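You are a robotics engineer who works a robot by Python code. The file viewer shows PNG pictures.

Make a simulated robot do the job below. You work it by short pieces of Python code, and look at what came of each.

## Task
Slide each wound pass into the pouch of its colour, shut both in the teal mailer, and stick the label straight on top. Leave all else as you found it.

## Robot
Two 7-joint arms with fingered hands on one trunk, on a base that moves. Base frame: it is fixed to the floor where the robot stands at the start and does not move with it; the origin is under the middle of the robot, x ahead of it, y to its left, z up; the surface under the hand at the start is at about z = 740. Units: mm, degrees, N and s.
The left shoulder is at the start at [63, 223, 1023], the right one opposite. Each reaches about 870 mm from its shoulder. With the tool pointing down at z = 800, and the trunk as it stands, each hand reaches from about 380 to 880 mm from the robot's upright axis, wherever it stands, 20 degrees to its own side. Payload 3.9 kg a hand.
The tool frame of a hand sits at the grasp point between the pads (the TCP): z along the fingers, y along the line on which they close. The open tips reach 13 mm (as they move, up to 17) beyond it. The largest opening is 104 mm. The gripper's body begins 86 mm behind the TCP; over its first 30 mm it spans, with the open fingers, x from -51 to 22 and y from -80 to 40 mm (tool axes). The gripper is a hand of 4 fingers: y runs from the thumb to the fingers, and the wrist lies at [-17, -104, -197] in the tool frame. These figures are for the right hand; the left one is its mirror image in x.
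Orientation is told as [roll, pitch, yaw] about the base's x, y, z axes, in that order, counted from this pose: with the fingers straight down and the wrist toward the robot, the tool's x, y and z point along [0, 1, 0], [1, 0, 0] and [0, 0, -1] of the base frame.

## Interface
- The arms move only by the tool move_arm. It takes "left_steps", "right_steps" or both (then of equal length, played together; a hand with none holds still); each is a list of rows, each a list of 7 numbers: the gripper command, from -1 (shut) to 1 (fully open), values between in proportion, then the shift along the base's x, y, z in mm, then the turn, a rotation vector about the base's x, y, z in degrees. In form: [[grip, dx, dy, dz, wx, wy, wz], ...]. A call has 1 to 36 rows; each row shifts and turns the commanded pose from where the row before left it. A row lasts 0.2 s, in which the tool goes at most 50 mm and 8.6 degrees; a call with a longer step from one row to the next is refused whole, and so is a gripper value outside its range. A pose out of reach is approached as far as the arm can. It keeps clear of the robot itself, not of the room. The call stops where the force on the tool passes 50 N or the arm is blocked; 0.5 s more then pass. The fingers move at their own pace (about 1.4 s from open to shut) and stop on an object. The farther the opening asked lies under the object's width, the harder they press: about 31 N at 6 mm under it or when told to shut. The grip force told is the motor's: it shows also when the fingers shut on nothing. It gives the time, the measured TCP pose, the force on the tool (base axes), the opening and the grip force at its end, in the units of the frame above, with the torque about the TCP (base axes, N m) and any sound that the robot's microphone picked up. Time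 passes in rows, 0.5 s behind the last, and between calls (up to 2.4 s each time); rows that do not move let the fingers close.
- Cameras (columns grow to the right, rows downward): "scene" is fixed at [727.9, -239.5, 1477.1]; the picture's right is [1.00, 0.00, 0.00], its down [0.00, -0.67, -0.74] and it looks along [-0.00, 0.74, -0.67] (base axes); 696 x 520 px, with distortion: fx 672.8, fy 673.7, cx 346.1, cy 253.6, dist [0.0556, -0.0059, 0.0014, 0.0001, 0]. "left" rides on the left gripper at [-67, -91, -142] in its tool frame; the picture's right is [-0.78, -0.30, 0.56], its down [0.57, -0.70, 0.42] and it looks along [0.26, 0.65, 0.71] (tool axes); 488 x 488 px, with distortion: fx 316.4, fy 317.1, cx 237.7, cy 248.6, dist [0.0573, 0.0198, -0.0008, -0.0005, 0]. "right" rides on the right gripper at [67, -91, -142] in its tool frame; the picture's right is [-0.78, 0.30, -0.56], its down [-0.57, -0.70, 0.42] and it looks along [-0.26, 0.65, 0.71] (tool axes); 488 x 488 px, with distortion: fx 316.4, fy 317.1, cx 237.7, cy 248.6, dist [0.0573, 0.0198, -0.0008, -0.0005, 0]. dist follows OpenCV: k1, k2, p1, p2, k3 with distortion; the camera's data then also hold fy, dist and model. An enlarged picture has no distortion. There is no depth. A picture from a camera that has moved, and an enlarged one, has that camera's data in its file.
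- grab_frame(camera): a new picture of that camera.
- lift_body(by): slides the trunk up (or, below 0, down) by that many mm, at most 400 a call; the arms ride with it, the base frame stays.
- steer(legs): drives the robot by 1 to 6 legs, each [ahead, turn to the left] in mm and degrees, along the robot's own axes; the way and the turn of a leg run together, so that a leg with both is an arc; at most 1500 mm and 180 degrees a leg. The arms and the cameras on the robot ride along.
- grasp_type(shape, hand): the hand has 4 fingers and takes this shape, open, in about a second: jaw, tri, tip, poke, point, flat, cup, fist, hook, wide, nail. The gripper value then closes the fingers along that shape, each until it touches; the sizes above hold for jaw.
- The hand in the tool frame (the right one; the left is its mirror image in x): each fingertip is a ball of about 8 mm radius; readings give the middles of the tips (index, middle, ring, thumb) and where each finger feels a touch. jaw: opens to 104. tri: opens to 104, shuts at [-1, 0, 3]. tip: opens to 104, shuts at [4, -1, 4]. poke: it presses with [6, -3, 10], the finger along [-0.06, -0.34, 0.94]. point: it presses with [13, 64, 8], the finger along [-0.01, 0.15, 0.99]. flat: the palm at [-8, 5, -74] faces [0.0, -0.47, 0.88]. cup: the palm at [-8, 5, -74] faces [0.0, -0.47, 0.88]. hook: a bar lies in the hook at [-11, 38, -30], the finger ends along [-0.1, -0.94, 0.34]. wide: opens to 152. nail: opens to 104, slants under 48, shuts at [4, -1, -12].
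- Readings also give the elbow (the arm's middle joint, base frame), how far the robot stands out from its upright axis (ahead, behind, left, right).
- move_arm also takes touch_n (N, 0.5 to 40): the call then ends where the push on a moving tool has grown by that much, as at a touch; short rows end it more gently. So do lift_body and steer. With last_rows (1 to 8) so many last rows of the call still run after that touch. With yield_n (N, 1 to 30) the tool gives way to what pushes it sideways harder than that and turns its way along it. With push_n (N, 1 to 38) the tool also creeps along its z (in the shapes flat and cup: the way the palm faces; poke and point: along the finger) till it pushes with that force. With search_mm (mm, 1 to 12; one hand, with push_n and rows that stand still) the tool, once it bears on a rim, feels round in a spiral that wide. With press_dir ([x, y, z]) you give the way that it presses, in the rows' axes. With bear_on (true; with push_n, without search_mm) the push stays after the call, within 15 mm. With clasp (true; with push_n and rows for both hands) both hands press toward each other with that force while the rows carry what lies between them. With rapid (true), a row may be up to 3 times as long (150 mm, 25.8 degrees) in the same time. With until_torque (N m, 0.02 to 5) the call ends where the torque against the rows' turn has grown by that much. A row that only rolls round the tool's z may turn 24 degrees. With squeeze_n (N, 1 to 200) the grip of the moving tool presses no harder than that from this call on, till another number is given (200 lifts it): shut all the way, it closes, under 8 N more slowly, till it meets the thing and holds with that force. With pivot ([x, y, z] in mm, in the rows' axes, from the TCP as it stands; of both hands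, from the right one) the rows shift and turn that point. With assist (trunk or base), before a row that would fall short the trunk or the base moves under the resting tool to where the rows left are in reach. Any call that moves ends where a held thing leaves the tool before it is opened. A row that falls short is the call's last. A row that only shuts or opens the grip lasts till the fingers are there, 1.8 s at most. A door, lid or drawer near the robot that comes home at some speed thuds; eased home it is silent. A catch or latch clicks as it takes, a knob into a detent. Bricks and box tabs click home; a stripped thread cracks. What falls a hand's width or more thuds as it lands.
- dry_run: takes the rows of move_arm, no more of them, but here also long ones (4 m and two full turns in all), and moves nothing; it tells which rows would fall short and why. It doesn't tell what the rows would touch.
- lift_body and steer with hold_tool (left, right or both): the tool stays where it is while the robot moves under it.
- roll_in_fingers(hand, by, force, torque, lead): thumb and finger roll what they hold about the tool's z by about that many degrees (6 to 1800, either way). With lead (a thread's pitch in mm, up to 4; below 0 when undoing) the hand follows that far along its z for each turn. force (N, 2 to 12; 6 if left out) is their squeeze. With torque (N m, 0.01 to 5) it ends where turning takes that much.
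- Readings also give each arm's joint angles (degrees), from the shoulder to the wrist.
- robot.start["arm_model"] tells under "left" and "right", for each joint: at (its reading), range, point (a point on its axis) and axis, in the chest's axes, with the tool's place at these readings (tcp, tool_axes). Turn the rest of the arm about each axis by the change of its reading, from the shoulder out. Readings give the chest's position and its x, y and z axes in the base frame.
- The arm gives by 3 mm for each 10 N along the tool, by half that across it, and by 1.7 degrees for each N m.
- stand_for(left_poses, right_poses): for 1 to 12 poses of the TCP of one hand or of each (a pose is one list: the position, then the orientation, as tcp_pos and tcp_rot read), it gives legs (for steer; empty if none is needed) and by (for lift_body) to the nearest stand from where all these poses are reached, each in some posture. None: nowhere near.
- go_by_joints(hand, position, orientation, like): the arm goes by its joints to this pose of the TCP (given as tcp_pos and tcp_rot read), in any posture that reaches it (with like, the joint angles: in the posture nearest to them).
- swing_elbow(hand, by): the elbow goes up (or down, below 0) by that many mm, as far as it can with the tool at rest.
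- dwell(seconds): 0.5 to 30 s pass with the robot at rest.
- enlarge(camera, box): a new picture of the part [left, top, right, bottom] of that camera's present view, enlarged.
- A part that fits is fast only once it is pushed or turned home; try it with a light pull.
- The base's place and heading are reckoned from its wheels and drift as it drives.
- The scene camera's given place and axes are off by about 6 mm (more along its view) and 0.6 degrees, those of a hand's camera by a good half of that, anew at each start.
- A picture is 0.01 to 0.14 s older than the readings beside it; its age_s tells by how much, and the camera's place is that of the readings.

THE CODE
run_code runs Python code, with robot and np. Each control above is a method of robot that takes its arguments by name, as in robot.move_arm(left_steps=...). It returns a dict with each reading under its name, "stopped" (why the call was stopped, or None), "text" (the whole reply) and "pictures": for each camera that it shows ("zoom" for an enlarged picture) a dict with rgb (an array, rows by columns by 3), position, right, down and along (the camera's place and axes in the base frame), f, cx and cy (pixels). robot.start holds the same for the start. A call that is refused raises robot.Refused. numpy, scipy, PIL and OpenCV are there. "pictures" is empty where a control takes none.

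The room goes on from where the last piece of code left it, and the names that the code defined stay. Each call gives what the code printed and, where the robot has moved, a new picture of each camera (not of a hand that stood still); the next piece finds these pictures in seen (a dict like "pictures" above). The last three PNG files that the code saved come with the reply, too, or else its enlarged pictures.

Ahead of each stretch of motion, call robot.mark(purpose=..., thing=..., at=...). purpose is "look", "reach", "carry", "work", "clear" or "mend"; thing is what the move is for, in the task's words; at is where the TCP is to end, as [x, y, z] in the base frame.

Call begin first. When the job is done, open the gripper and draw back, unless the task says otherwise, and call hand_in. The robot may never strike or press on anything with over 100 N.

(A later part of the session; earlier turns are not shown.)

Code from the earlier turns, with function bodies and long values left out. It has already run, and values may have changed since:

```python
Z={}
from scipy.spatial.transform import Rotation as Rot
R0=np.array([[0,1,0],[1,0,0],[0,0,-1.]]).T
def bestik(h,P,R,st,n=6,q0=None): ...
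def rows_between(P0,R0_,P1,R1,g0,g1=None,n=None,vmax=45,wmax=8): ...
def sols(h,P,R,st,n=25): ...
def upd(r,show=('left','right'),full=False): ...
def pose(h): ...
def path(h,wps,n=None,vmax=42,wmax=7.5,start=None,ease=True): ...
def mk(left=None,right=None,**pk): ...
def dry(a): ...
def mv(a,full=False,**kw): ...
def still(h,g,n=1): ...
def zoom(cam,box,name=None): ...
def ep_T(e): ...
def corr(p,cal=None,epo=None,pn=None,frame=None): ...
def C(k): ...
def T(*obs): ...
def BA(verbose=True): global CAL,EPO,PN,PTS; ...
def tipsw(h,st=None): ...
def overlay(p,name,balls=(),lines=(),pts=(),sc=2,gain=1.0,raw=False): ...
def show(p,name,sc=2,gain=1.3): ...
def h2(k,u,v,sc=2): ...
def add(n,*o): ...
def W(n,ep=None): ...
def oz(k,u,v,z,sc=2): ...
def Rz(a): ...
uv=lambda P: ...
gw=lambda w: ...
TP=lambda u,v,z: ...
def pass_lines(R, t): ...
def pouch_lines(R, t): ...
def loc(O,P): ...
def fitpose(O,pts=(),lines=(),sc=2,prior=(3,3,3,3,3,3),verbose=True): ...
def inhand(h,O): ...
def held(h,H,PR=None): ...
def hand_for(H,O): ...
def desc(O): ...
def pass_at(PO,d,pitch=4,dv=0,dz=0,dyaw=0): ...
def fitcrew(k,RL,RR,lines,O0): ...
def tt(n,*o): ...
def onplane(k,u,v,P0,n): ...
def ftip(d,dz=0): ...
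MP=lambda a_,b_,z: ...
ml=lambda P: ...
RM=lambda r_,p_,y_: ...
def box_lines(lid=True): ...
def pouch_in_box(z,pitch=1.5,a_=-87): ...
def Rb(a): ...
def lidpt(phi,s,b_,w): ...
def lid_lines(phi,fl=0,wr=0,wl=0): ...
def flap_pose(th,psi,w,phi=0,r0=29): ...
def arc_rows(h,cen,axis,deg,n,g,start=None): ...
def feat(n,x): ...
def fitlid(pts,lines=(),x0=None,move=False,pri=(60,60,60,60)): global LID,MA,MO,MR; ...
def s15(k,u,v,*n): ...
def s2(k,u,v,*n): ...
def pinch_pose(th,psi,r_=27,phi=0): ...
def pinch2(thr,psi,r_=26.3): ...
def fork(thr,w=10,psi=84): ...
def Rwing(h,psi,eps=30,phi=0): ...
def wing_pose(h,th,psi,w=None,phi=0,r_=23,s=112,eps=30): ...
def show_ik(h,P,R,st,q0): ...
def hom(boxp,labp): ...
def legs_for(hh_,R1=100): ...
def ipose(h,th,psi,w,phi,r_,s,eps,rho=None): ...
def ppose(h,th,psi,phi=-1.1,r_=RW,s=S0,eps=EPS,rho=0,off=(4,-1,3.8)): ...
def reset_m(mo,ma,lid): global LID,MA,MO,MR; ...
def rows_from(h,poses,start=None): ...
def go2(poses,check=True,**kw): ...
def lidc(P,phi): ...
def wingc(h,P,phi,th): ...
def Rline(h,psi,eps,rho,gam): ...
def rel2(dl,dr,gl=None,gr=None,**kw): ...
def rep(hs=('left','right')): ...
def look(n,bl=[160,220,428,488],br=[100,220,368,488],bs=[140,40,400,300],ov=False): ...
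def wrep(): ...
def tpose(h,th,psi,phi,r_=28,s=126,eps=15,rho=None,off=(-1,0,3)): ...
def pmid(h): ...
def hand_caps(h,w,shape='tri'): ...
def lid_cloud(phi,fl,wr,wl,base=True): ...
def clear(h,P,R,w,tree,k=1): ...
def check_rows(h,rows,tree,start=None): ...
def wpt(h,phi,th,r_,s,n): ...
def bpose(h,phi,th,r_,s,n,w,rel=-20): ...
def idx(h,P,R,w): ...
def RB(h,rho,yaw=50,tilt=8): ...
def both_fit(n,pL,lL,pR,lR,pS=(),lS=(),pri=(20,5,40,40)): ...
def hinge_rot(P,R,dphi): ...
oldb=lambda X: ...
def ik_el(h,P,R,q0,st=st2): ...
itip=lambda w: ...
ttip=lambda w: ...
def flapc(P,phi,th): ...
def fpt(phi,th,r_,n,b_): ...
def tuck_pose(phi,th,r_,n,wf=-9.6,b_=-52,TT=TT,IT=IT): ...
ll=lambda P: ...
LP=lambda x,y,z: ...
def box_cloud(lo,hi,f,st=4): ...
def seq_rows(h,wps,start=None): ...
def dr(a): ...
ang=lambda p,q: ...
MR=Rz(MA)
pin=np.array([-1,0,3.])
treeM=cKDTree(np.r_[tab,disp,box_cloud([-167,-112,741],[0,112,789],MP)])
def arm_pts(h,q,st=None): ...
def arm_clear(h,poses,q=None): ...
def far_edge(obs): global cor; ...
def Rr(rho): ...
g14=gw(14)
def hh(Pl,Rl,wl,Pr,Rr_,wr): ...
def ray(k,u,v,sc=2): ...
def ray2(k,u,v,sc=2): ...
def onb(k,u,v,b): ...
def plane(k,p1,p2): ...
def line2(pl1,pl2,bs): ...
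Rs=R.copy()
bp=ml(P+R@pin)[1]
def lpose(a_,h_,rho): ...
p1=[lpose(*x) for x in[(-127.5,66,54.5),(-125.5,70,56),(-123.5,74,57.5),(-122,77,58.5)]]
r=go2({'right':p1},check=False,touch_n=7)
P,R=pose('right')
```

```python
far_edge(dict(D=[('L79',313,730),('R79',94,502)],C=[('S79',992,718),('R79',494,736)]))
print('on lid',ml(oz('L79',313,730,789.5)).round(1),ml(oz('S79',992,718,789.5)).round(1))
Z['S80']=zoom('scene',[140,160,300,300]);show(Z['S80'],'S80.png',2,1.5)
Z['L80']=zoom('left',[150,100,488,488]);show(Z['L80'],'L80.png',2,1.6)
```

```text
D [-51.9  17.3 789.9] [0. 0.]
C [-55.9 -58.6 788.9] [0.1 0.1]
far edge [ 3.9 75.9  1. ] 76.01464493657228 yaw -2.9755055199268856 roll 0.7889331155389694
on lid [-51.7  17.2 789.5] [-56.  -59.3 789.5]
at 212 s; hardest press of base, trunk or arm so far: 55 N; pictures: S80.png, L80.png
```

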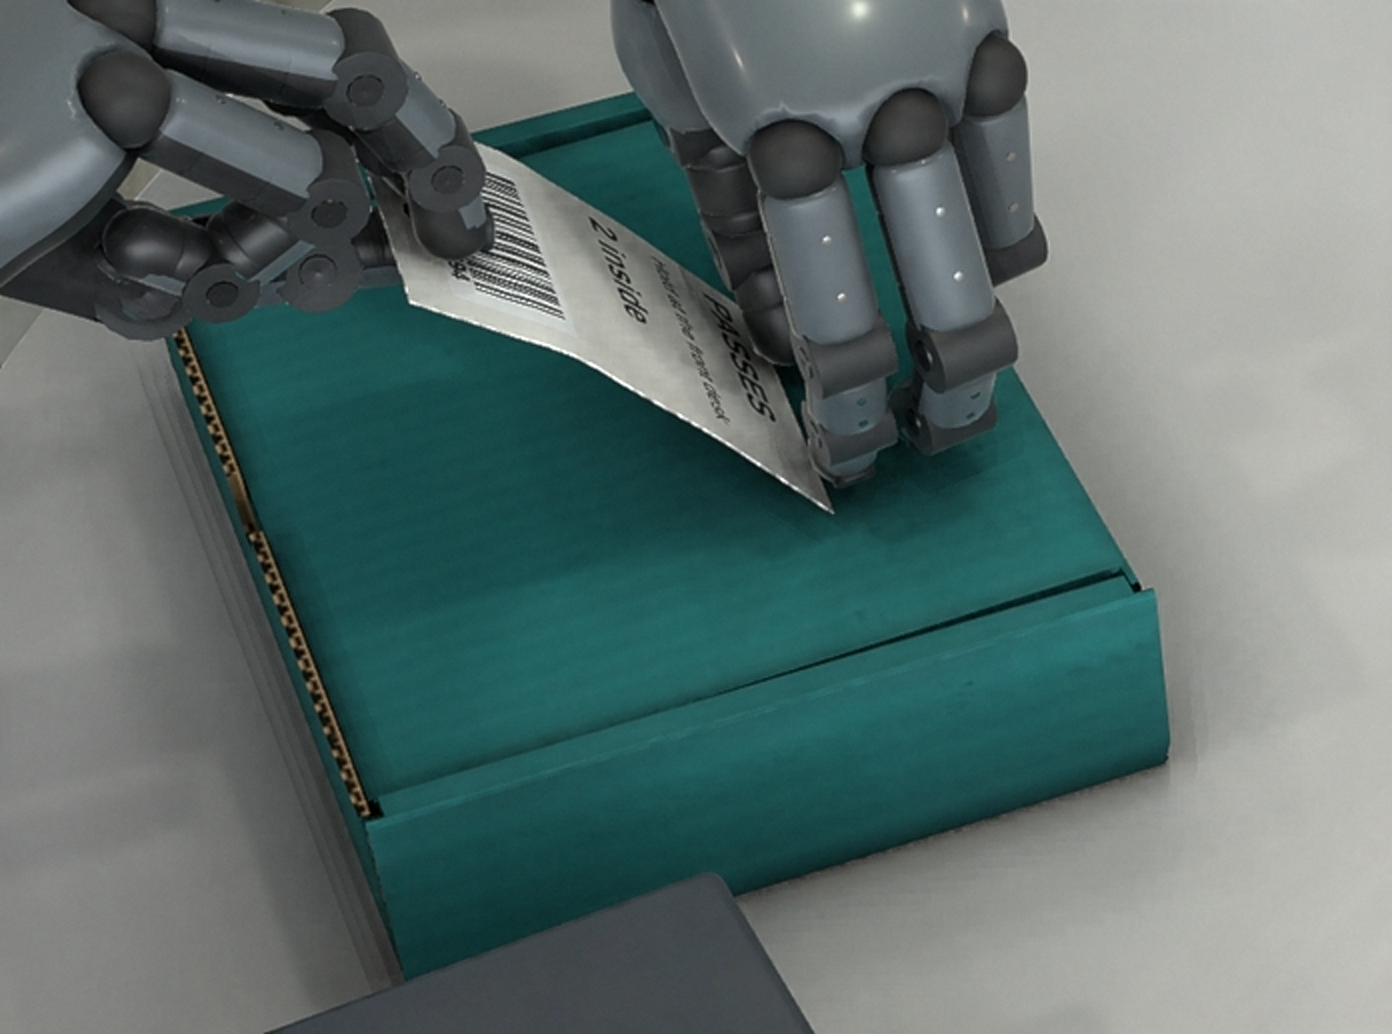

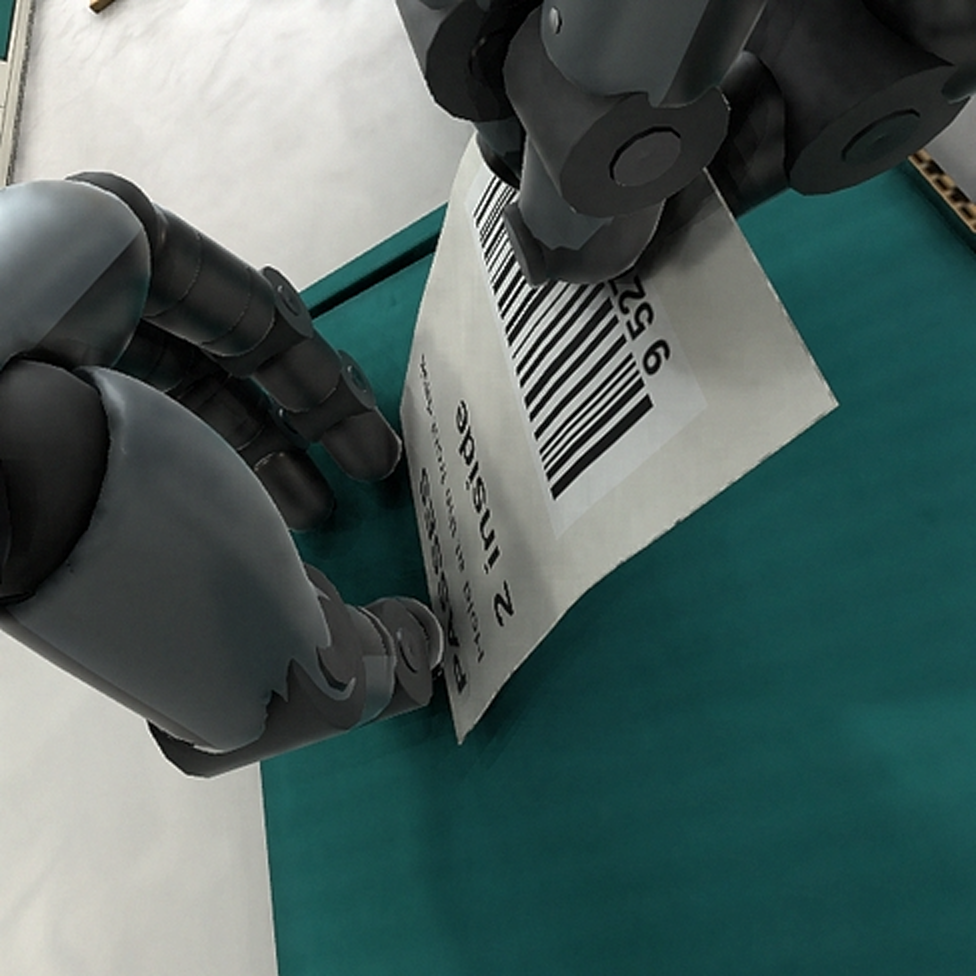

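```python
P,R=pose('right')
Rs=MR@Rot.from_euler('x',-0.6,degrees=True).as_matrix()@Rz(2.7)@MR.T@R;bp=-23.0
def lpose(a_,h_,rho): 
    R2=MR@Rb(58.2-rho)@MR.T@Rs;return MP(a_,bp,790.5+h_)-R2@pin,R2,-1
robot.mark(purpose='mend',thing='label',at=lpose(-101,79,61)[0].round().tolist())
r=rel2(None,[[1,0,3],[1,0,3]],touch_n=5)
if not r['stopped']:
    WT=30;RLt=MR@Rz(-80)@R0
    CMD={'left':pose('left'),'right':pose('right')}
    Pl,Rl=pose('left');Pr,Rr_=pose('right')
    pl=[(Pl+MR@[0,0,7],Rl,gw(WT)),(MP(-36,-21.5,817),RLt,gw(WT)),(MP(-24,-21,820),RLt,gw(WT)),(MP(-16,-21,820),RLt,gw(WT)),(MP(-13,-21,820),RLt,gw(WT))]
    pr=[(Pr,Rr_,-1),lpose(-116,83,59),lpose(-109,82,60),lpose(-103.5,80,60.7),lpose(-101,79,61)]
    r=go2({'left':pl,'right':pr})
P,R=pose('right');print('pinch',ml(P+R@pin).round(1))
look(81,bl=[188,170,488,470],br=[80,250,300,470],bs=[150,160,270,260])
```

```text
t 212.7 stopped: None
   right_tcp_pos: [462.6, 602.4, 874.4]
   right_tcp_rot: [-0.2, -58.1, 24.3]
   right_force: [-0.7, 0.8, -0.5]
   right_wrist_torque: [0.0, 0.0, -0.04]
   right_width: 0.1
   right_grip_force: 7.6
   right_fingertips: [[6.9, 5.5, 3.8], [-11.0, 4.8, 3.0], [-30.4, -4.0, -64.0], [0.1, -7.2, 2.2]]
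   right_touch: [[7.1, -1.7, 3.8], [-11.3, -1.2, 3.2], -, [0.2, -0.1, 3.4]]
   right_joint angles: [22.6, 20.8, -70.6, 102.5, -68.2, -72.0, 92.6]
   right_elbow: [295.7, 157.2, 858.6]
   right joints allow a turn about the tool's z of: [50.0, -200.0]
   robot x, y, heading: [12.6, 364.1, 19.9]
   chest position: [9.2, 362.5, 1113.1]
   hardest press of base, trunk or arm so far: 55 N
   stops so far: 1
right TCP [-121.6  -18.9  874.4] F [-0.3  1.  -0.5] tips [array([-115.5,  -12. ,  877. ]), array([-123.5,  -18.8,  867.1])] elbow [-456. -357.  859.]
DRY [5, 5] every row is in reach
left fingertips at the last pose, as now bent (base frame): [[566.0, 622.0, 806.0], [582.0, 634.0, 806.0], [582.0, 669.0, 864.0], [547.0, 665.0, 807.0]]
right fingertips at the last pose, as now bent (base frame): [[482.0, 615.0, 874.0], [489.0, 599.0, 874.0], [441.0, 554.0, 899.0], [478.0, 605.0, 863.0]]
t 214.8 stopped: None
   left_tcp_pos: [561.3, 646.4, 810.9]
   left_tcp_rot: [-0.5, 0.2, -55.7]
   left_force: [0.0, -0.5, -0.2]
   left_wrist_torque: [0.03, -0.04, 0.02]
   left_width: 28.8
   left_grip_force: 0.1
   left_fingertips: [[-9.5, 23.3, 4.4], [10.9, 23.3, 3.5], [29.9, -7.1, -53.5], [0.5, -23.2, 2.7]]
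   left_joint angles: [41.9, 27.0, -19.4, 66.1, -111.1, 79.9, 121.6]
   left_elbow: [183.9, 757.0, 942.9]
   right_tcp_pos: [479.6, 607.0, 869.9]
   right_tcp_rot: [-2.4, -61.1, 28.7]
   right_force: [-0.3, 0.6, 1.2]
   right_wrist_torque: [0.01, -0.01, 0.01]
   right_width: 0.1
   right_grip_force: 8.1
   right_fingertips: [[6.9, 5.5, 3.8], [-11.0, 4.8, 3.0], [-30.4, -4.0, -64.0], [0.1, -7.2, 2.2]]
   right_touch: [[6.9, -0.9, 3.1], [-11.8, -1.1, 3.2], -, [-0.4, -1.2, 2.2]]
   right_joint angles: [25.3, 23.7, -71.0, 100.1, -69.7, -68.8, 97.6]
   right_elbow: [312.3, 146.5, 870.0]
   left joints allow a turn about the tool's z of: [60.0, -50.0]
   right joints allow a turn about the tool's z of: [60.0, -160.0]
   robot x, y, heading: [12.6, 364.1, 19.9]
   chest position: [10.4, 363.2, 1114.0]
   hardest press of base, trunk or arm so far: 55 N
   stops so far: 1
left err [-0.5  2.  -9.1] F [-0.2 -0.5 -0.2] tips [array([-18.8, -43.6, 806.5]), array([-17.2,   3.9, 808.3])] elbow [-313.  236.  943.]
right err [-0.5  0.5 -1. ] F [-0.   0.7  1.2] tips [array([-98.5, -14.4, 872.7]), array([-105.8,  -21.7,  862.5])] elbow [-445. -374.  870.]
pinch [-101.5  -22.5  868.5]
at 215 s; hardest press of base, trunk or arm so far: 55 N; pictures: scene, right, left, L81.png, R81.png, S81.png
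```

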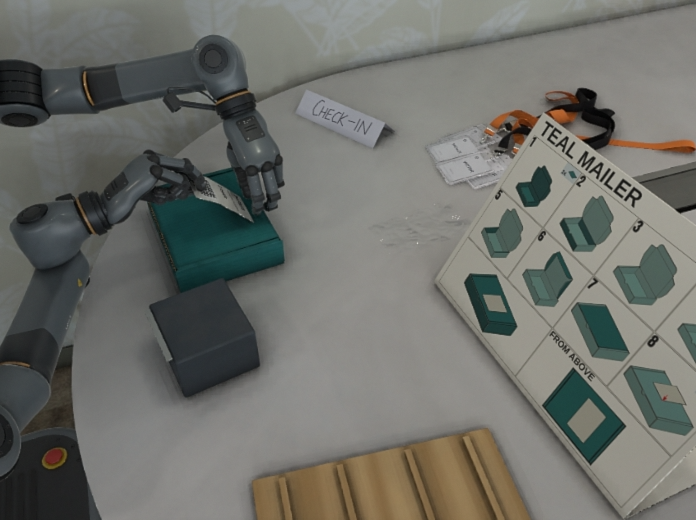

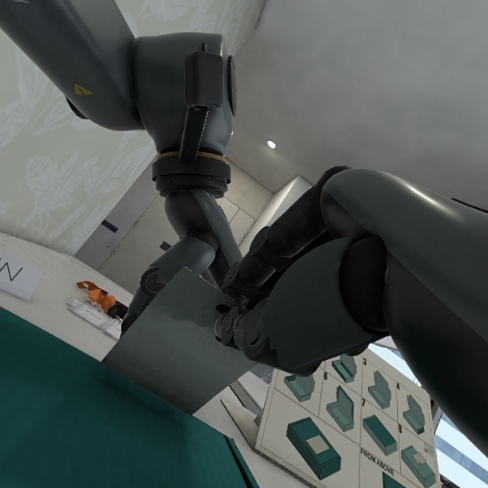

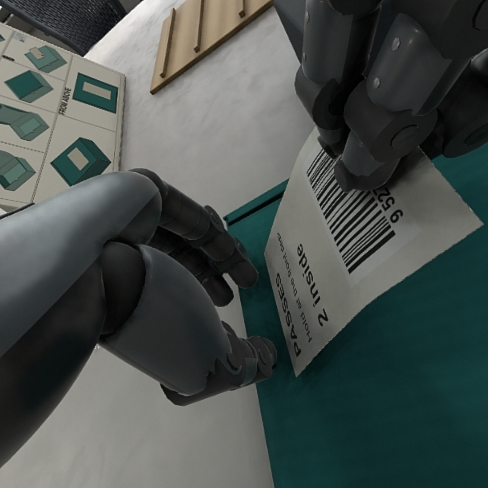

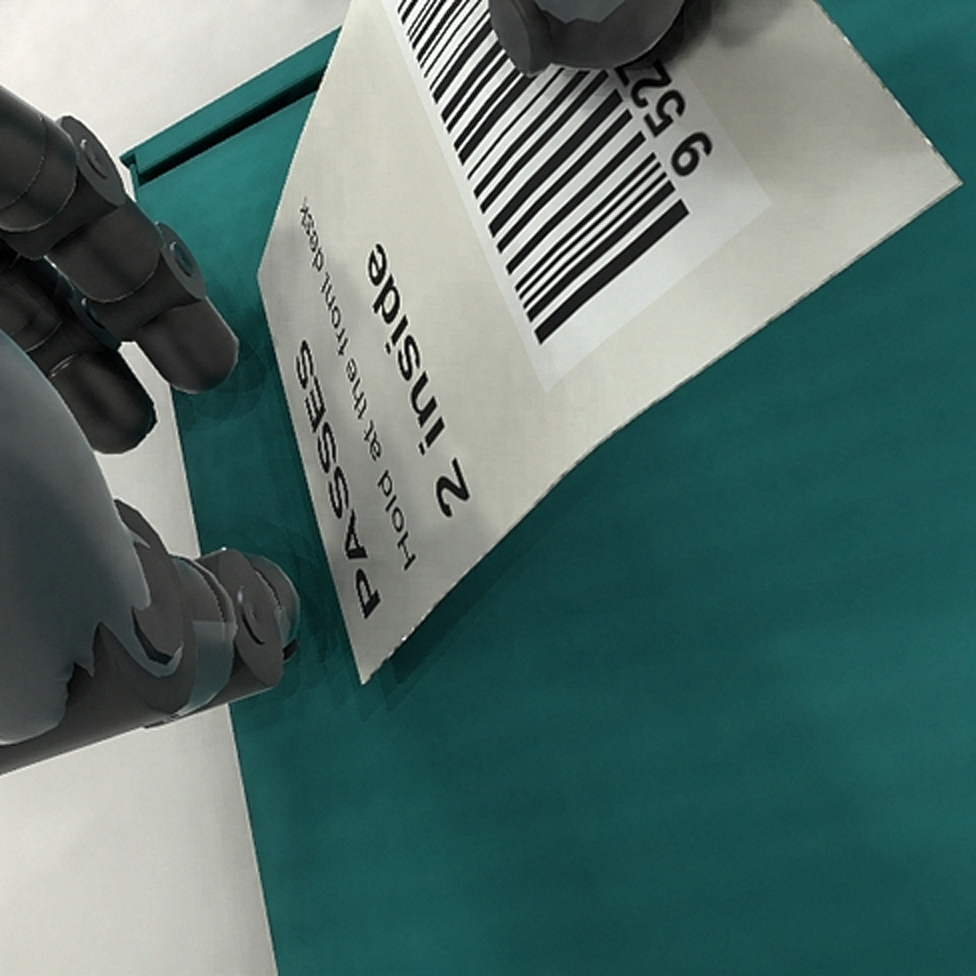

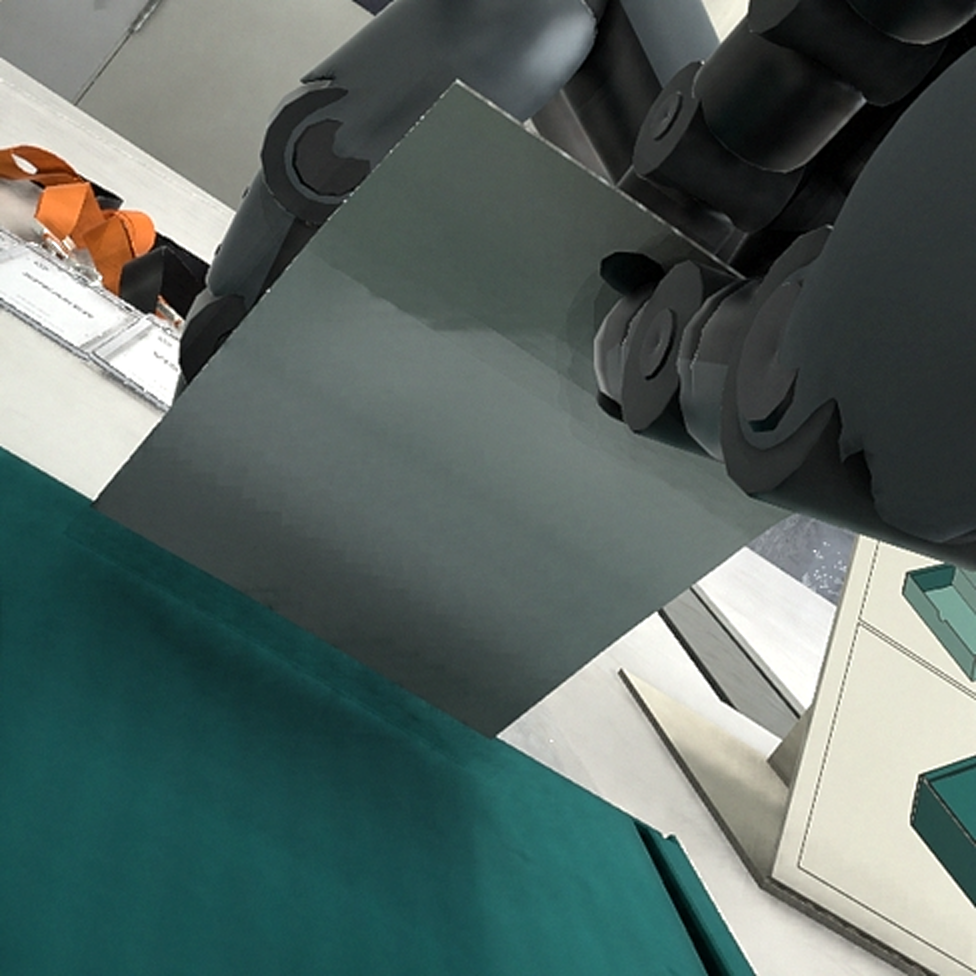

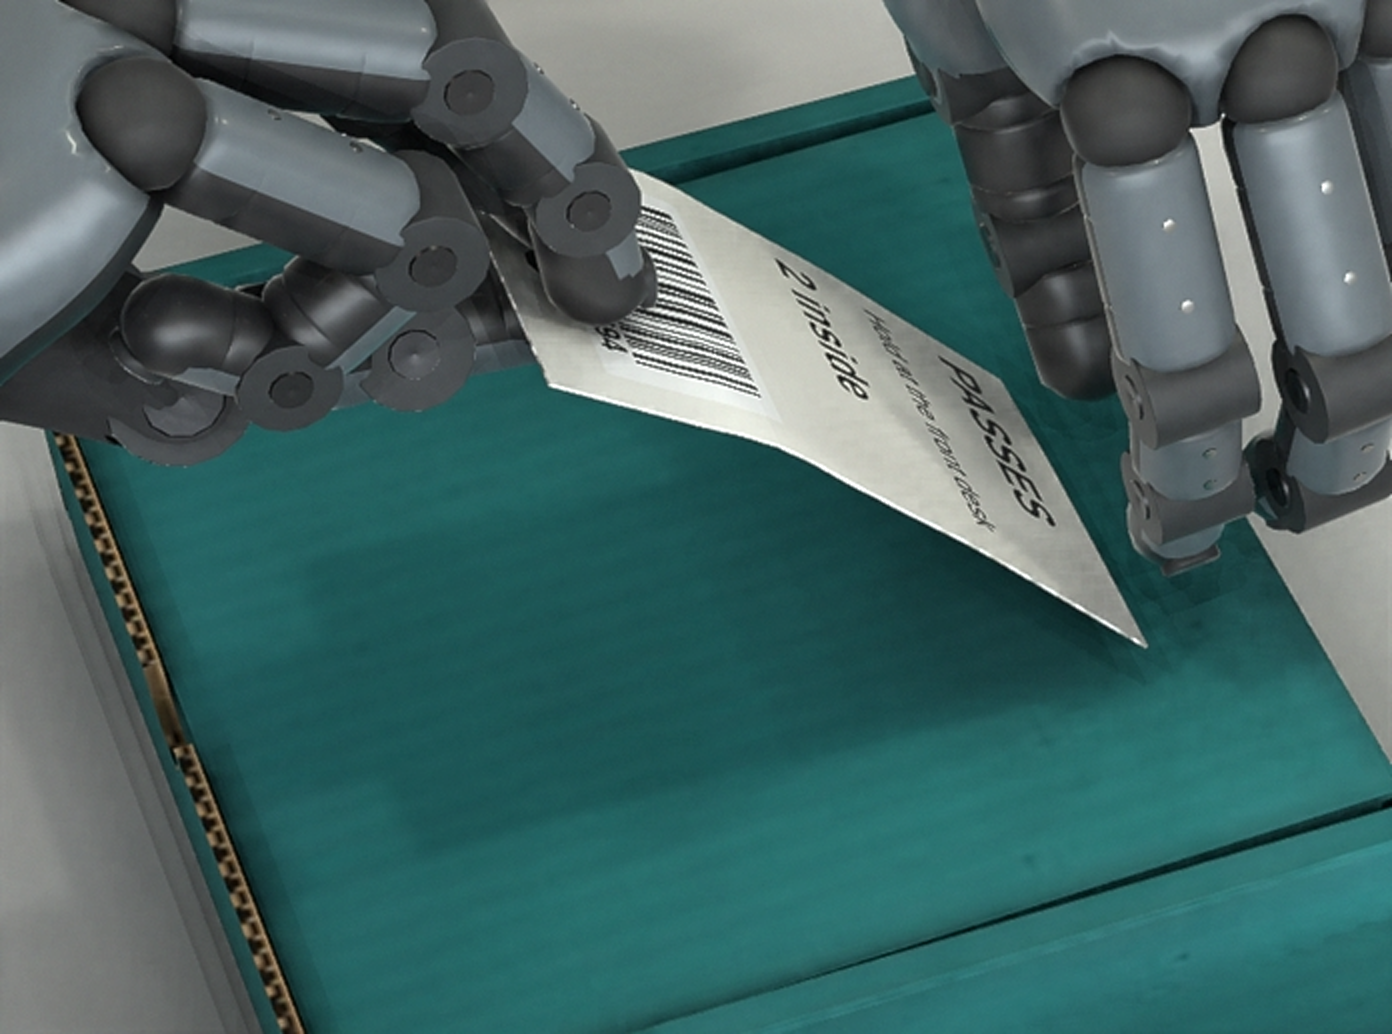

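```python
far_edge(dict(D=[('L81',363,685),('S81',1003,380),('R81',94,503)],C=[('L81',257,276),('S81',1146,647),('R81',494,737)]))
print('box back edge by L81',[ml(oz('L81',u,v,790)).round(1) for u,v in[(120,158),(137,183),(277,975)]])
print('box by S80',[ml(oz('S80',u,v,790)).round(1) for u,v in[(1154,590),(367,821),(190,340)]])
X,e=T(h2('L81',962,183),h2('R81',458,80));print('front left',ml(X).round(1),e)
```

```text
D [-30.2  15.6 796. ] [0.7 0.8 0.9]
C [-30.6 -60.  796.2] [0.4 0.7 0.9]
far edge [ 0.4 75.6 -0.1] 75.59590532059781 yaw -0.3035675405980699 roll -0.09945071193900673
box back edge by L81 [array([  -2.7, -112.6,  790. ]), array([  -5.9, -102.8,  790. ]), array([ -4.4,  48. , 790. ])]
box by S80 [array([  -1.9, -114. ,  790. ]), array([-171.6, -112.6,  790. ]), array([-169.9,   62.1,  790. ])]
front left [-112.    16.9  874.2] [0.1 0.1]
at 215 s; hardest press of base, trunk or arm so far: 55 N; pictures: none, as the robot has not moved
```

```python
P,R=pose('right');Rs=R.copy();bp=-22.0
def lpose(a_,h_,rho): 
    R2=MR@Rb(61.1-rho)@MR.T@Rs;return MP(a_,bp,790.5+h_)-R2@pin,R2,-1
p2=[lpose(*x) for x in[(-102,72,61),(-107.5,65.5,59),(-112.8,57.5,56.3),(-116.8,49.5,53.3),(-119.8,41.5,50),(-121.4,35.5,47.5),(-122,32.5,46),(-122,32.5,46)]]
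arm_clear('right',p2)
print(clear('right',p2[-1][0],p2[-1][1],20,treeM,2))
pl=[(MP(*x),RLt,gw(WT)) for x in[(-13.5,-19.5,812),(-14,-20,813),(-16,-20.5,815),(-22,-21,817),(-32,-21,818),(-42,-21,817),(-47.5,-21,814),(-49,-21,811)]]
print([hh(a_[0],a_[1],30,b_[0],b_[1],0)[2] for a_,b_ in zip(pl,p2)])
CMD={'left':pose('left'),'right':pose('right')}
robot.mark(purpose='mend',thing='label',at=p2[-1][0].round().tolist())
r=go2({'left':pl,'right':p2})
P,R=pose('right');print('pinch',ml(P+R@pin).round(1))
look(82,bl=[188,170,488,470],br=[80,250,300,470],bs=[150,160,270,260])
```

```text
forearm end over the table, elbow z, ik err [(26, 869, np.float64(0.0)), (27, 867, np.float64(0.0)), (29, 864, np.float64(0.0)), (32, 862, np.float64(0.0)), (37, 860, np.float64(0.0)), (40, 859, np.float64(0.0)), (43, 858, np.float64(0.0)), (43, 858, np.float64(0.0))]
[('thumb0.0', np.float64(11.2)), ('thumb0.1', np.float64(12.5))]
[np.float64(47.6), np.float64(52.1), np.float64(57.6), np.float64(60.6), np.float64(60.2), np.float64(53.4), np.float64(48.3), np.float64(46.7)]
DRY [8, 8] every row is in reach
left fingertips at the last pose, as now bent (base frame): [[535.0, 606.0, 806.0], [551.0, 617.0, 806.0], [550.0, 652.0, 864.0], [516.0, 649.0, 807.0]]
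right fingertips at the last pose, as now bent (base frame): [[464.0, 608.0, 827.0], [471.0, 591.0, 828.0], [431.0, 550.0, 868.0], [458.0, 597.0, 819.0]]
t 216.6 stopped: None
   left_tcp_pos: [527.2, 629.8, 810.1]
   left_tcp_rot: [-0.1, -0.1, -56.2]
   left_force: [-0.4, -0.9, -0.4]
   left_wrist_torque: [0.0, 0.01, -0.01]
   left_width: 28.8
   left_grip_force: 0.0
   left_fingertips: [[-9.5, 23.3, 4.4], [10.9, 23.3, 3.5], [29.9, -7.1, -53.5], [0.5, -23.2, 2.7]]
   left_joint angles: [36.0, 29.4, -20.0, 77.0, -111.0, 79.9, 125.9]
   left_elbow: [152.8, 767.4, 929.1]
   right_tcp_pos: [460.6, 599.8, 826.6]
   right_tcp_rot: [-0.2, -45.9, 27.2]
   right_force: [-0.3, 0.3, 0.0]
   right_wrist_torque: [-0.01, 0.0, 0.05]
   right_width: 0.1
   right_grip_force: 7.8
   right_fingertips: [[6.9, 5.5, 3.8], [-11.0, 4.8, 3.0], [-30.4, -4.0, -64.0], [0.1, -7.2, 2.2]]
   right_touch: [[7.3, 0.6, 3.2], [-11.6, -0.8, 2.8], -, [-1.2, -1.0, 3.1]]
   right_joint angles: [20.3, 22.0, -69.9, 104.5, -56.7, -68.3, 87.6]
   right_elbow: [285.6, 146.1, 856.2]
   left joints allow a turn about the tool's z of: [310.0, -50.0]
   right joints allow a turn about the tool's z of: [50.0, -150.0]
   robot x, y, heading: [12.6, 364.1, 19.9]
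   chest position: [10.2, 363.2, 1114.0]
   hardest press of base, trunk or arm so far: 55 N
   stops so far: 1
left err [-2.4  0.8 -0.9] F [-0.7 -0.7 -0.4] tips [array([-56.9, -44.8, 805.8]), array([-54.9,   2.7, 807.4])] elbow [-337.  258.  929.]
right err [-0.3  0.7  1.5] F [-0.2  0.4  0. ] tips [array([-118.3,  -13.2,  827.9]), array([-127.9,  -20.5,  819.9])] elbow [-469. -363.  856.]
pinch [-122.3  -21.3  824.5]
at 217 s; hardest press of base, trunk or arm so far: 55 N; pictures: scene, right, left, L82.png, R82.png, S82.png
```

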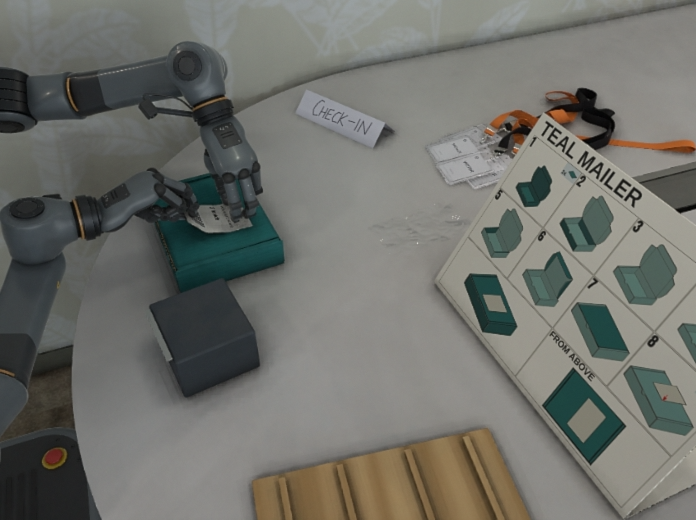

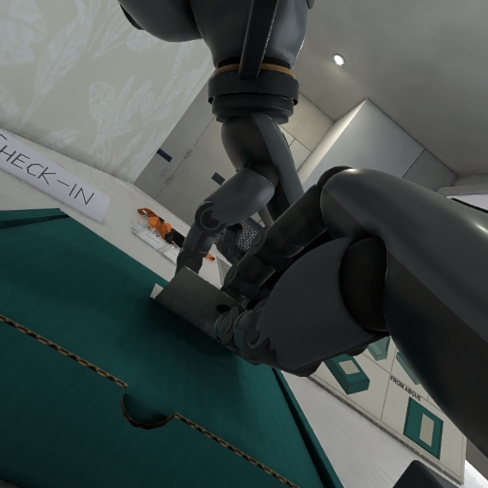

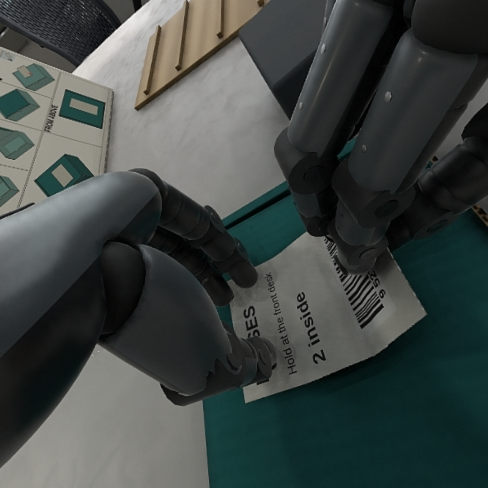

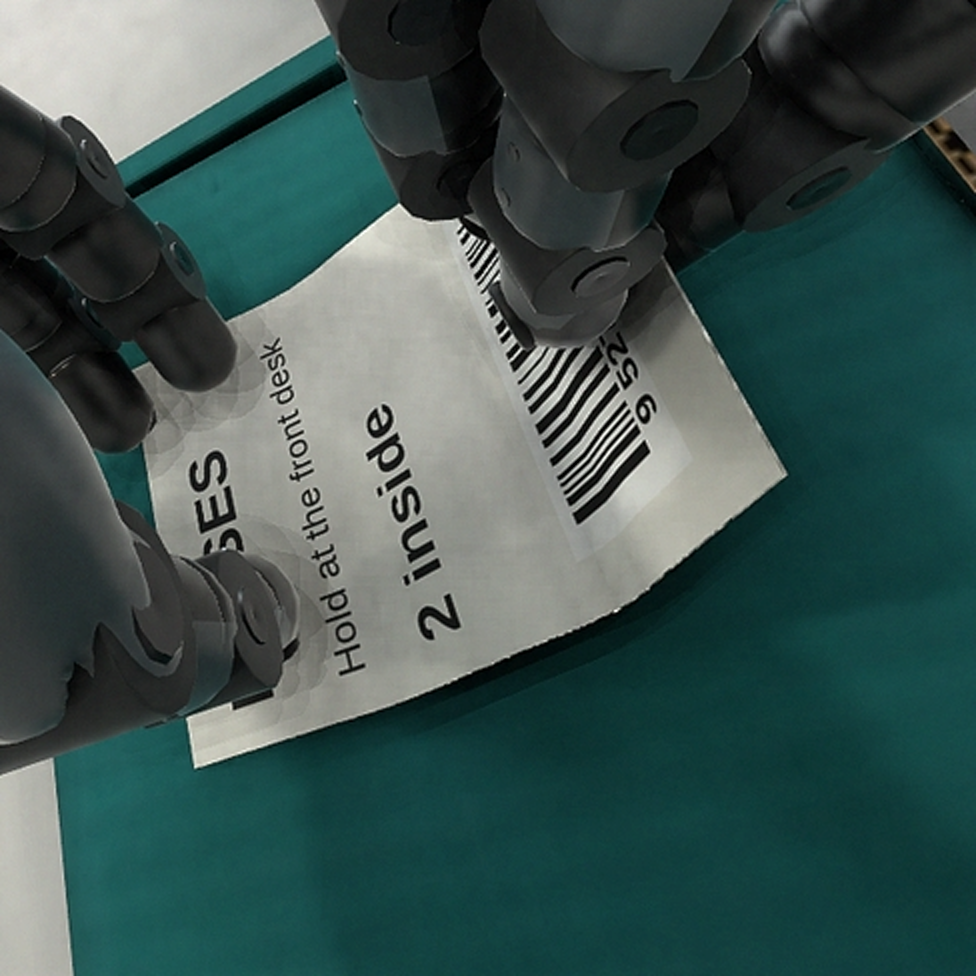

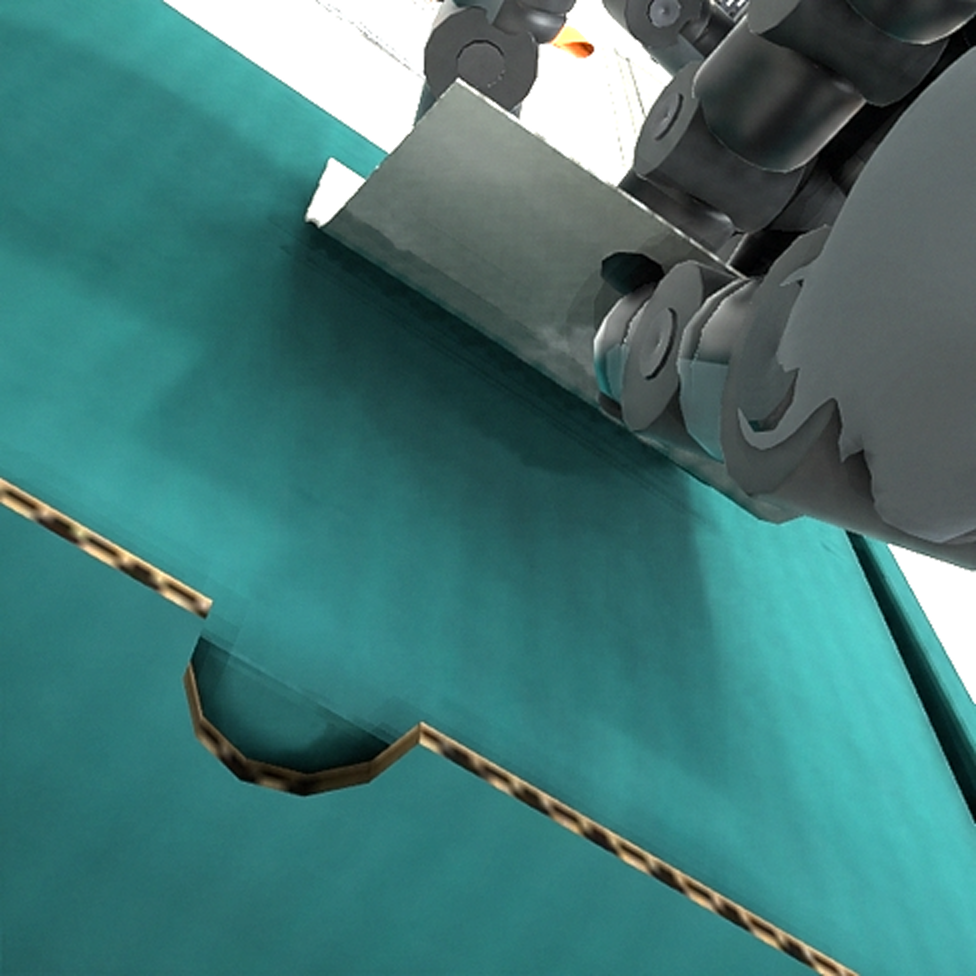

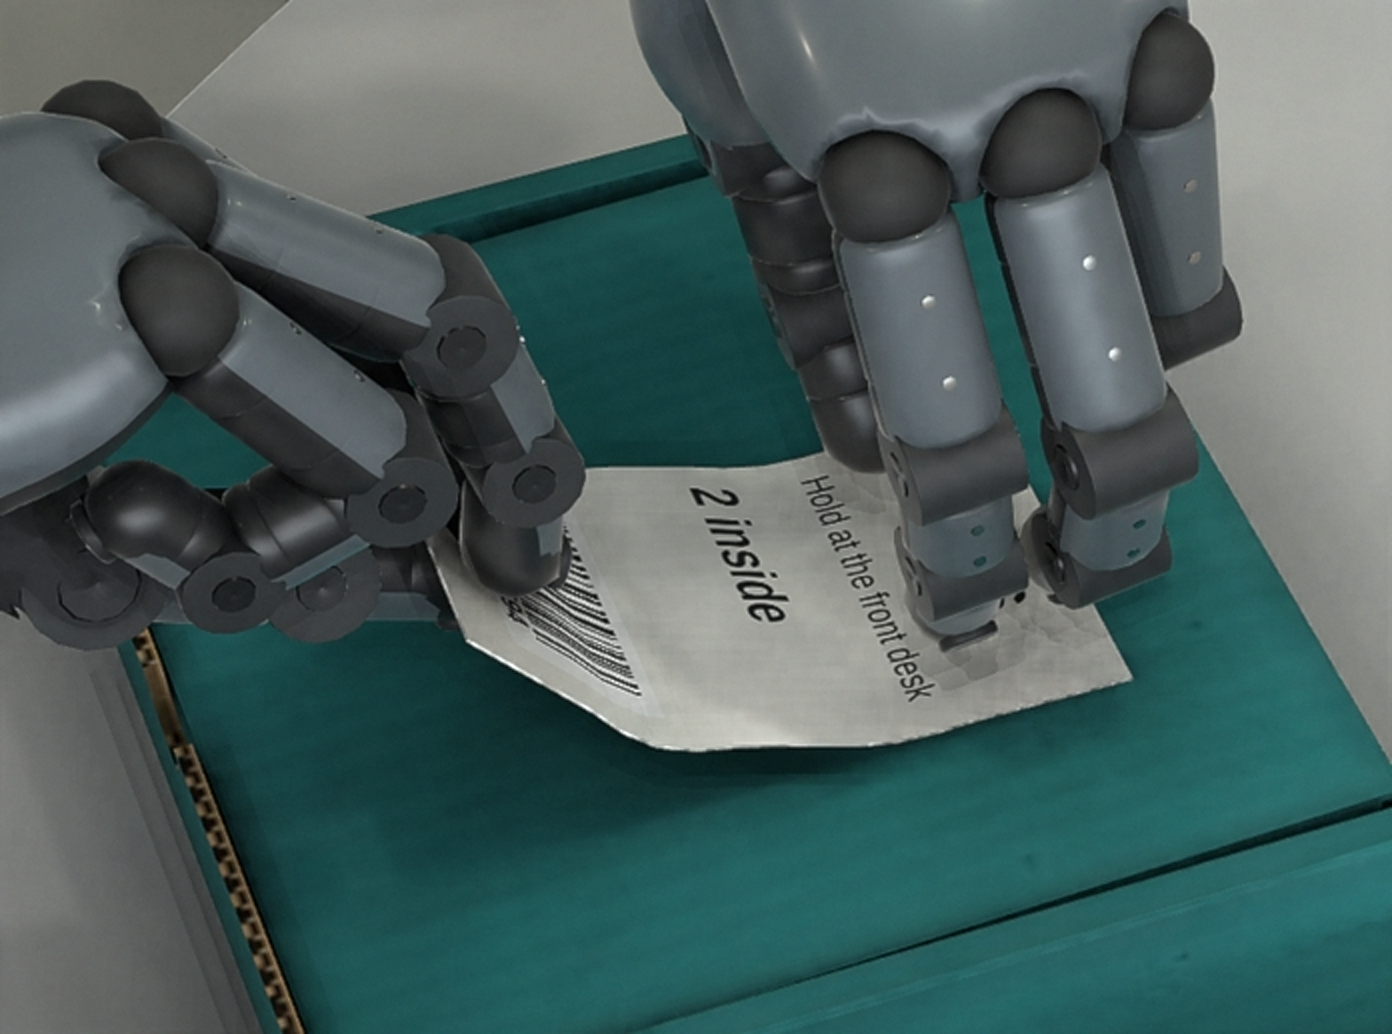

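```python
D_=ml(oz('L82',194,768,790));C_=ml(oz('S82',1132,680,790));print(D_.round(1),C_.round(1),'yaw',np.degrees(np.arctan2(-(D_-C_)[0],(D_-C_)[1])))
yaw=np.degrees(np.arctan2(-(D_-C_)[0],(D_-C_)[1]))
if abs(yaw+0.5)<2 and -36<D_[0]<-25:
    robot.mark(purpose='work',thing='label',at=MP(-51,-20,803).round().tolist())
    r=rel2([[0,0,-3]]+[[0,0,0]]*6,None,push_n=12,bear_on=True)
    print([l for l in r['text'].split('\n') if 'touch' in l or 'pressing' in l or 'sound' in l or 'right_force' in l or 'heard' in l])
    look(83,bl=[188,170,488,470],br=None,bs=[150,160,270,260])
```

```text
[-33.  18. 790.] [-33.5 -60.4 790. ] yaw -0.38102038346753264
t 218.2 stopped: None
   left_tcp_pos: [529.9, 629.3, 802.8]
   left_tcp_rot: [0.2, -0.1, -56.2]
   left_force: [-0.8, 1.6, 13.4]
   left_mean force: [-1.13, 0.8, 10.84]
   left_still pressing with: 12
   left_wrist_torque: [0.29, 0.19, 0.0]
   left_width: 31.3
   left_grip_force: 0.0
   left_fingertips: [[-9.5, 23.3, 4.4], [10.5, 22.5, 3.8], [29.9, -7.1, -53.5], [-0.1, -26.3, 2.9]]
   left_touch: [-, [15.2, 18.8, 11.6], -, [-3.9, -28.1, 12.8]]
   left_joint angles: [35.8, 29.1, -20.4, 76.1, -111.1, 79.0, 125.1]
   left_elbow: [152.2, 768.3, 927.1]
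   left joints allow a turn about the tool's z of: [320.0, -50.0]
   robot x, y, heading: [12.6, 364.1, 19.9]
   chest position: [8.1, 362.3, 1113.5]
   hardest press of base, trunk or arm so far: 55 N
   stops so far: 1
left TCP [-49.2 -21.8 802.8] F [-0.1  1.8 13.4] tips [array([-54.6, -46.4, 798.4]), array([-53.7,   4.1, 799.9])] elbow [-337.  259.  927.]
['left_still pressing with: 12', 'left_touch: [-, [15.2, 18.8, 11.6], -, [-3.9, -28.1, 12.8]]', 'right_force: [1.8, 1.3, -1.6]', 'right_touch: [[6.3, -0.6, 4.4], [-11.5, -1.0, 3.6], -, [-1.5, -0.7, 1.2]]']
at 218 s; hardest press of base, trunk or arm so far: 55 N; pictures: scene, left, L83.png, S83.png
```

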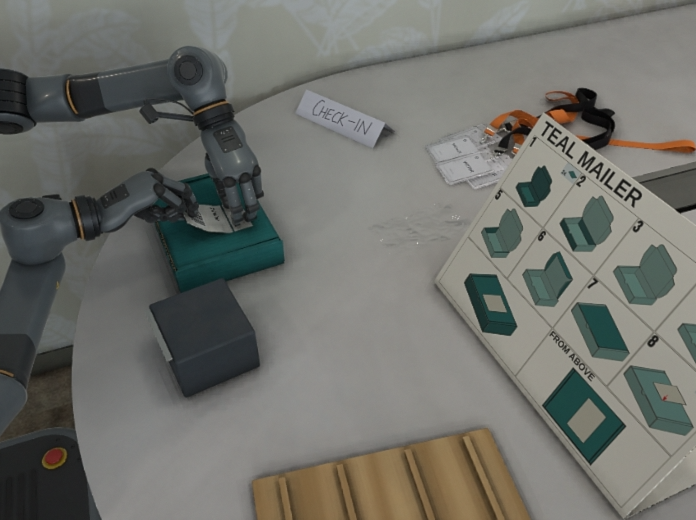

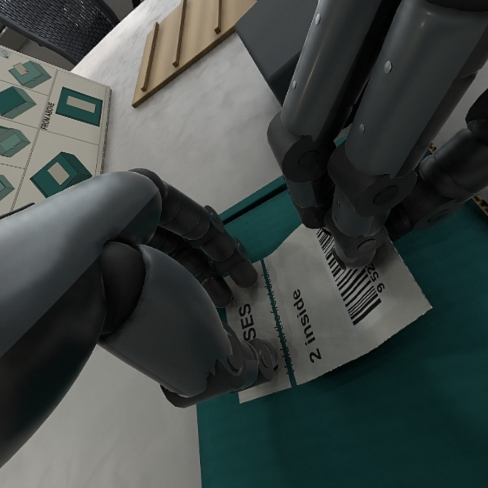

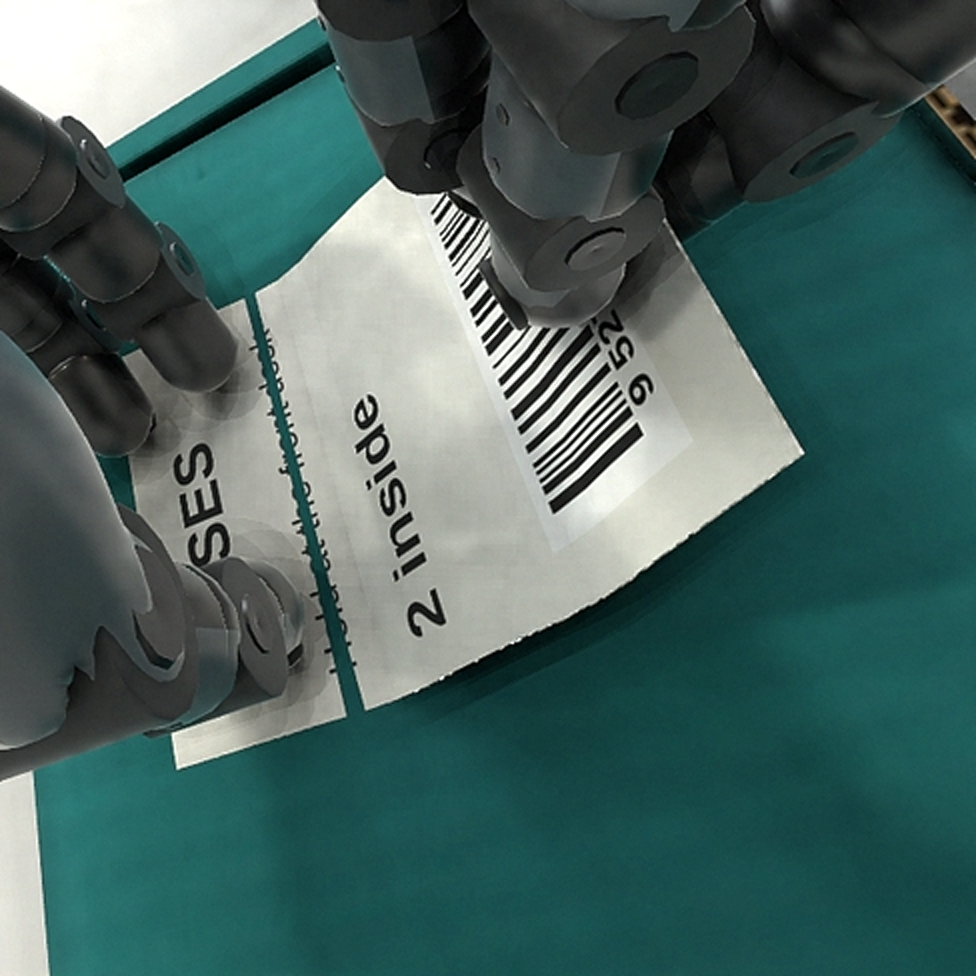

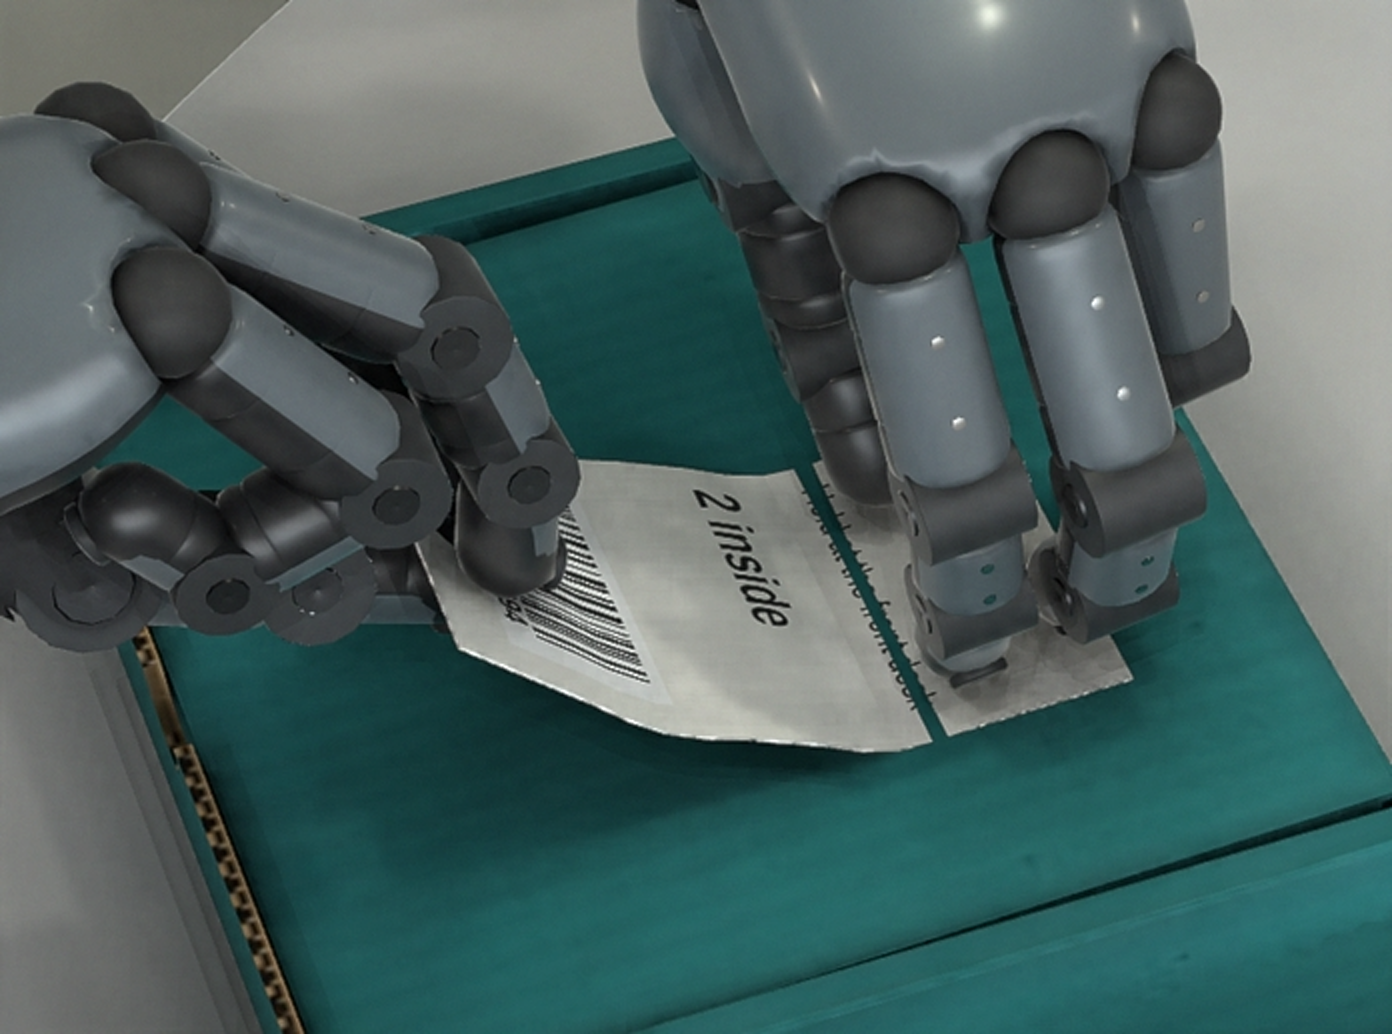

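```python
robot.mark(purpose='clear',thing='label',at=pose('right')[0].round().tolist())
r=mv({'right_steps':[[g14,0,0,0,0,0,0]]});rep()
print([l for l in r['text'].split('\n') if 'touch' in l or 'pressing' in l or 'sound' in l or 'left_force' in l or 'heard' in l])
look(84,bl=[188,170,488,470],br=[130,250,280,400],bs=[150,160,270,260])
```

```text
t 219.8 stopped: None
   right_tcp_pos: [460.6, 599.1, 825.5]
   right_tcp_rot: [-0.3, -46.2, 27.2]
   right_force: [0.6, 0.4, 0.0]
   right_mean force: [1.26, 0.77, -0.69]
   right_wrist_torque: [0.0, -0.04, 0.02]
   right_width: 18.9
   right_grip_force: 0.1
   right_fingertips: [[8.1, 14.9, 3.5], [-10.6, 14.4, 4.4], [-30.3, -6.6, -54.4], [-0.3, -19.7, 2.3]]
   right_touch: [-, -, -, [0.6, -11.4, 0.4]]
   right_joint angles: [20.4, 22.0, -69.9, 104.2, -56.8, -68.2, 87.8]
   right_elbow: [285.6, 146.1, 856.2]
   right joints allow a turn about the tool's z of: [50.0, -150.0]
   robot x, y, heading: [12.6, 364.1, 19.9]
   chest position: [8.5, 362.9, 1113.7]
   hardest press of base, trunk or arm so far: 55 N
   stops so far: 1
left TCP [-49.  -21.7 802.8] F [1.3 1.1 9.7] tips [array([-54.4, -46.2, 798.4]), array([-53.5,   4.2, 799.8])] elbow [-337.  261.  928.]
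right TCP [-124.8  -21.1  825.5] F [0.7 0.1 0. ] tips [array([-112.4,  -12.3,  833.8]), array([-136.7,  -22. ,  809.7])] elbow [-469. -363.  856.]
['left_force: [0.7, 1.5, 9.7]', 'left_still pressing with: 12', 'left_touch: [-, [13.5, 20.3, 12.4], -, [-3.5, -28.0, 13.7]]', 'right_touch: [-, -, -, [0.6, -11.4, 0.4]]']
at 220 s; hardest press of base, trunk or arm so far: 55 N; pictures: scene, right, L84.png, R84.png, S84.png
```

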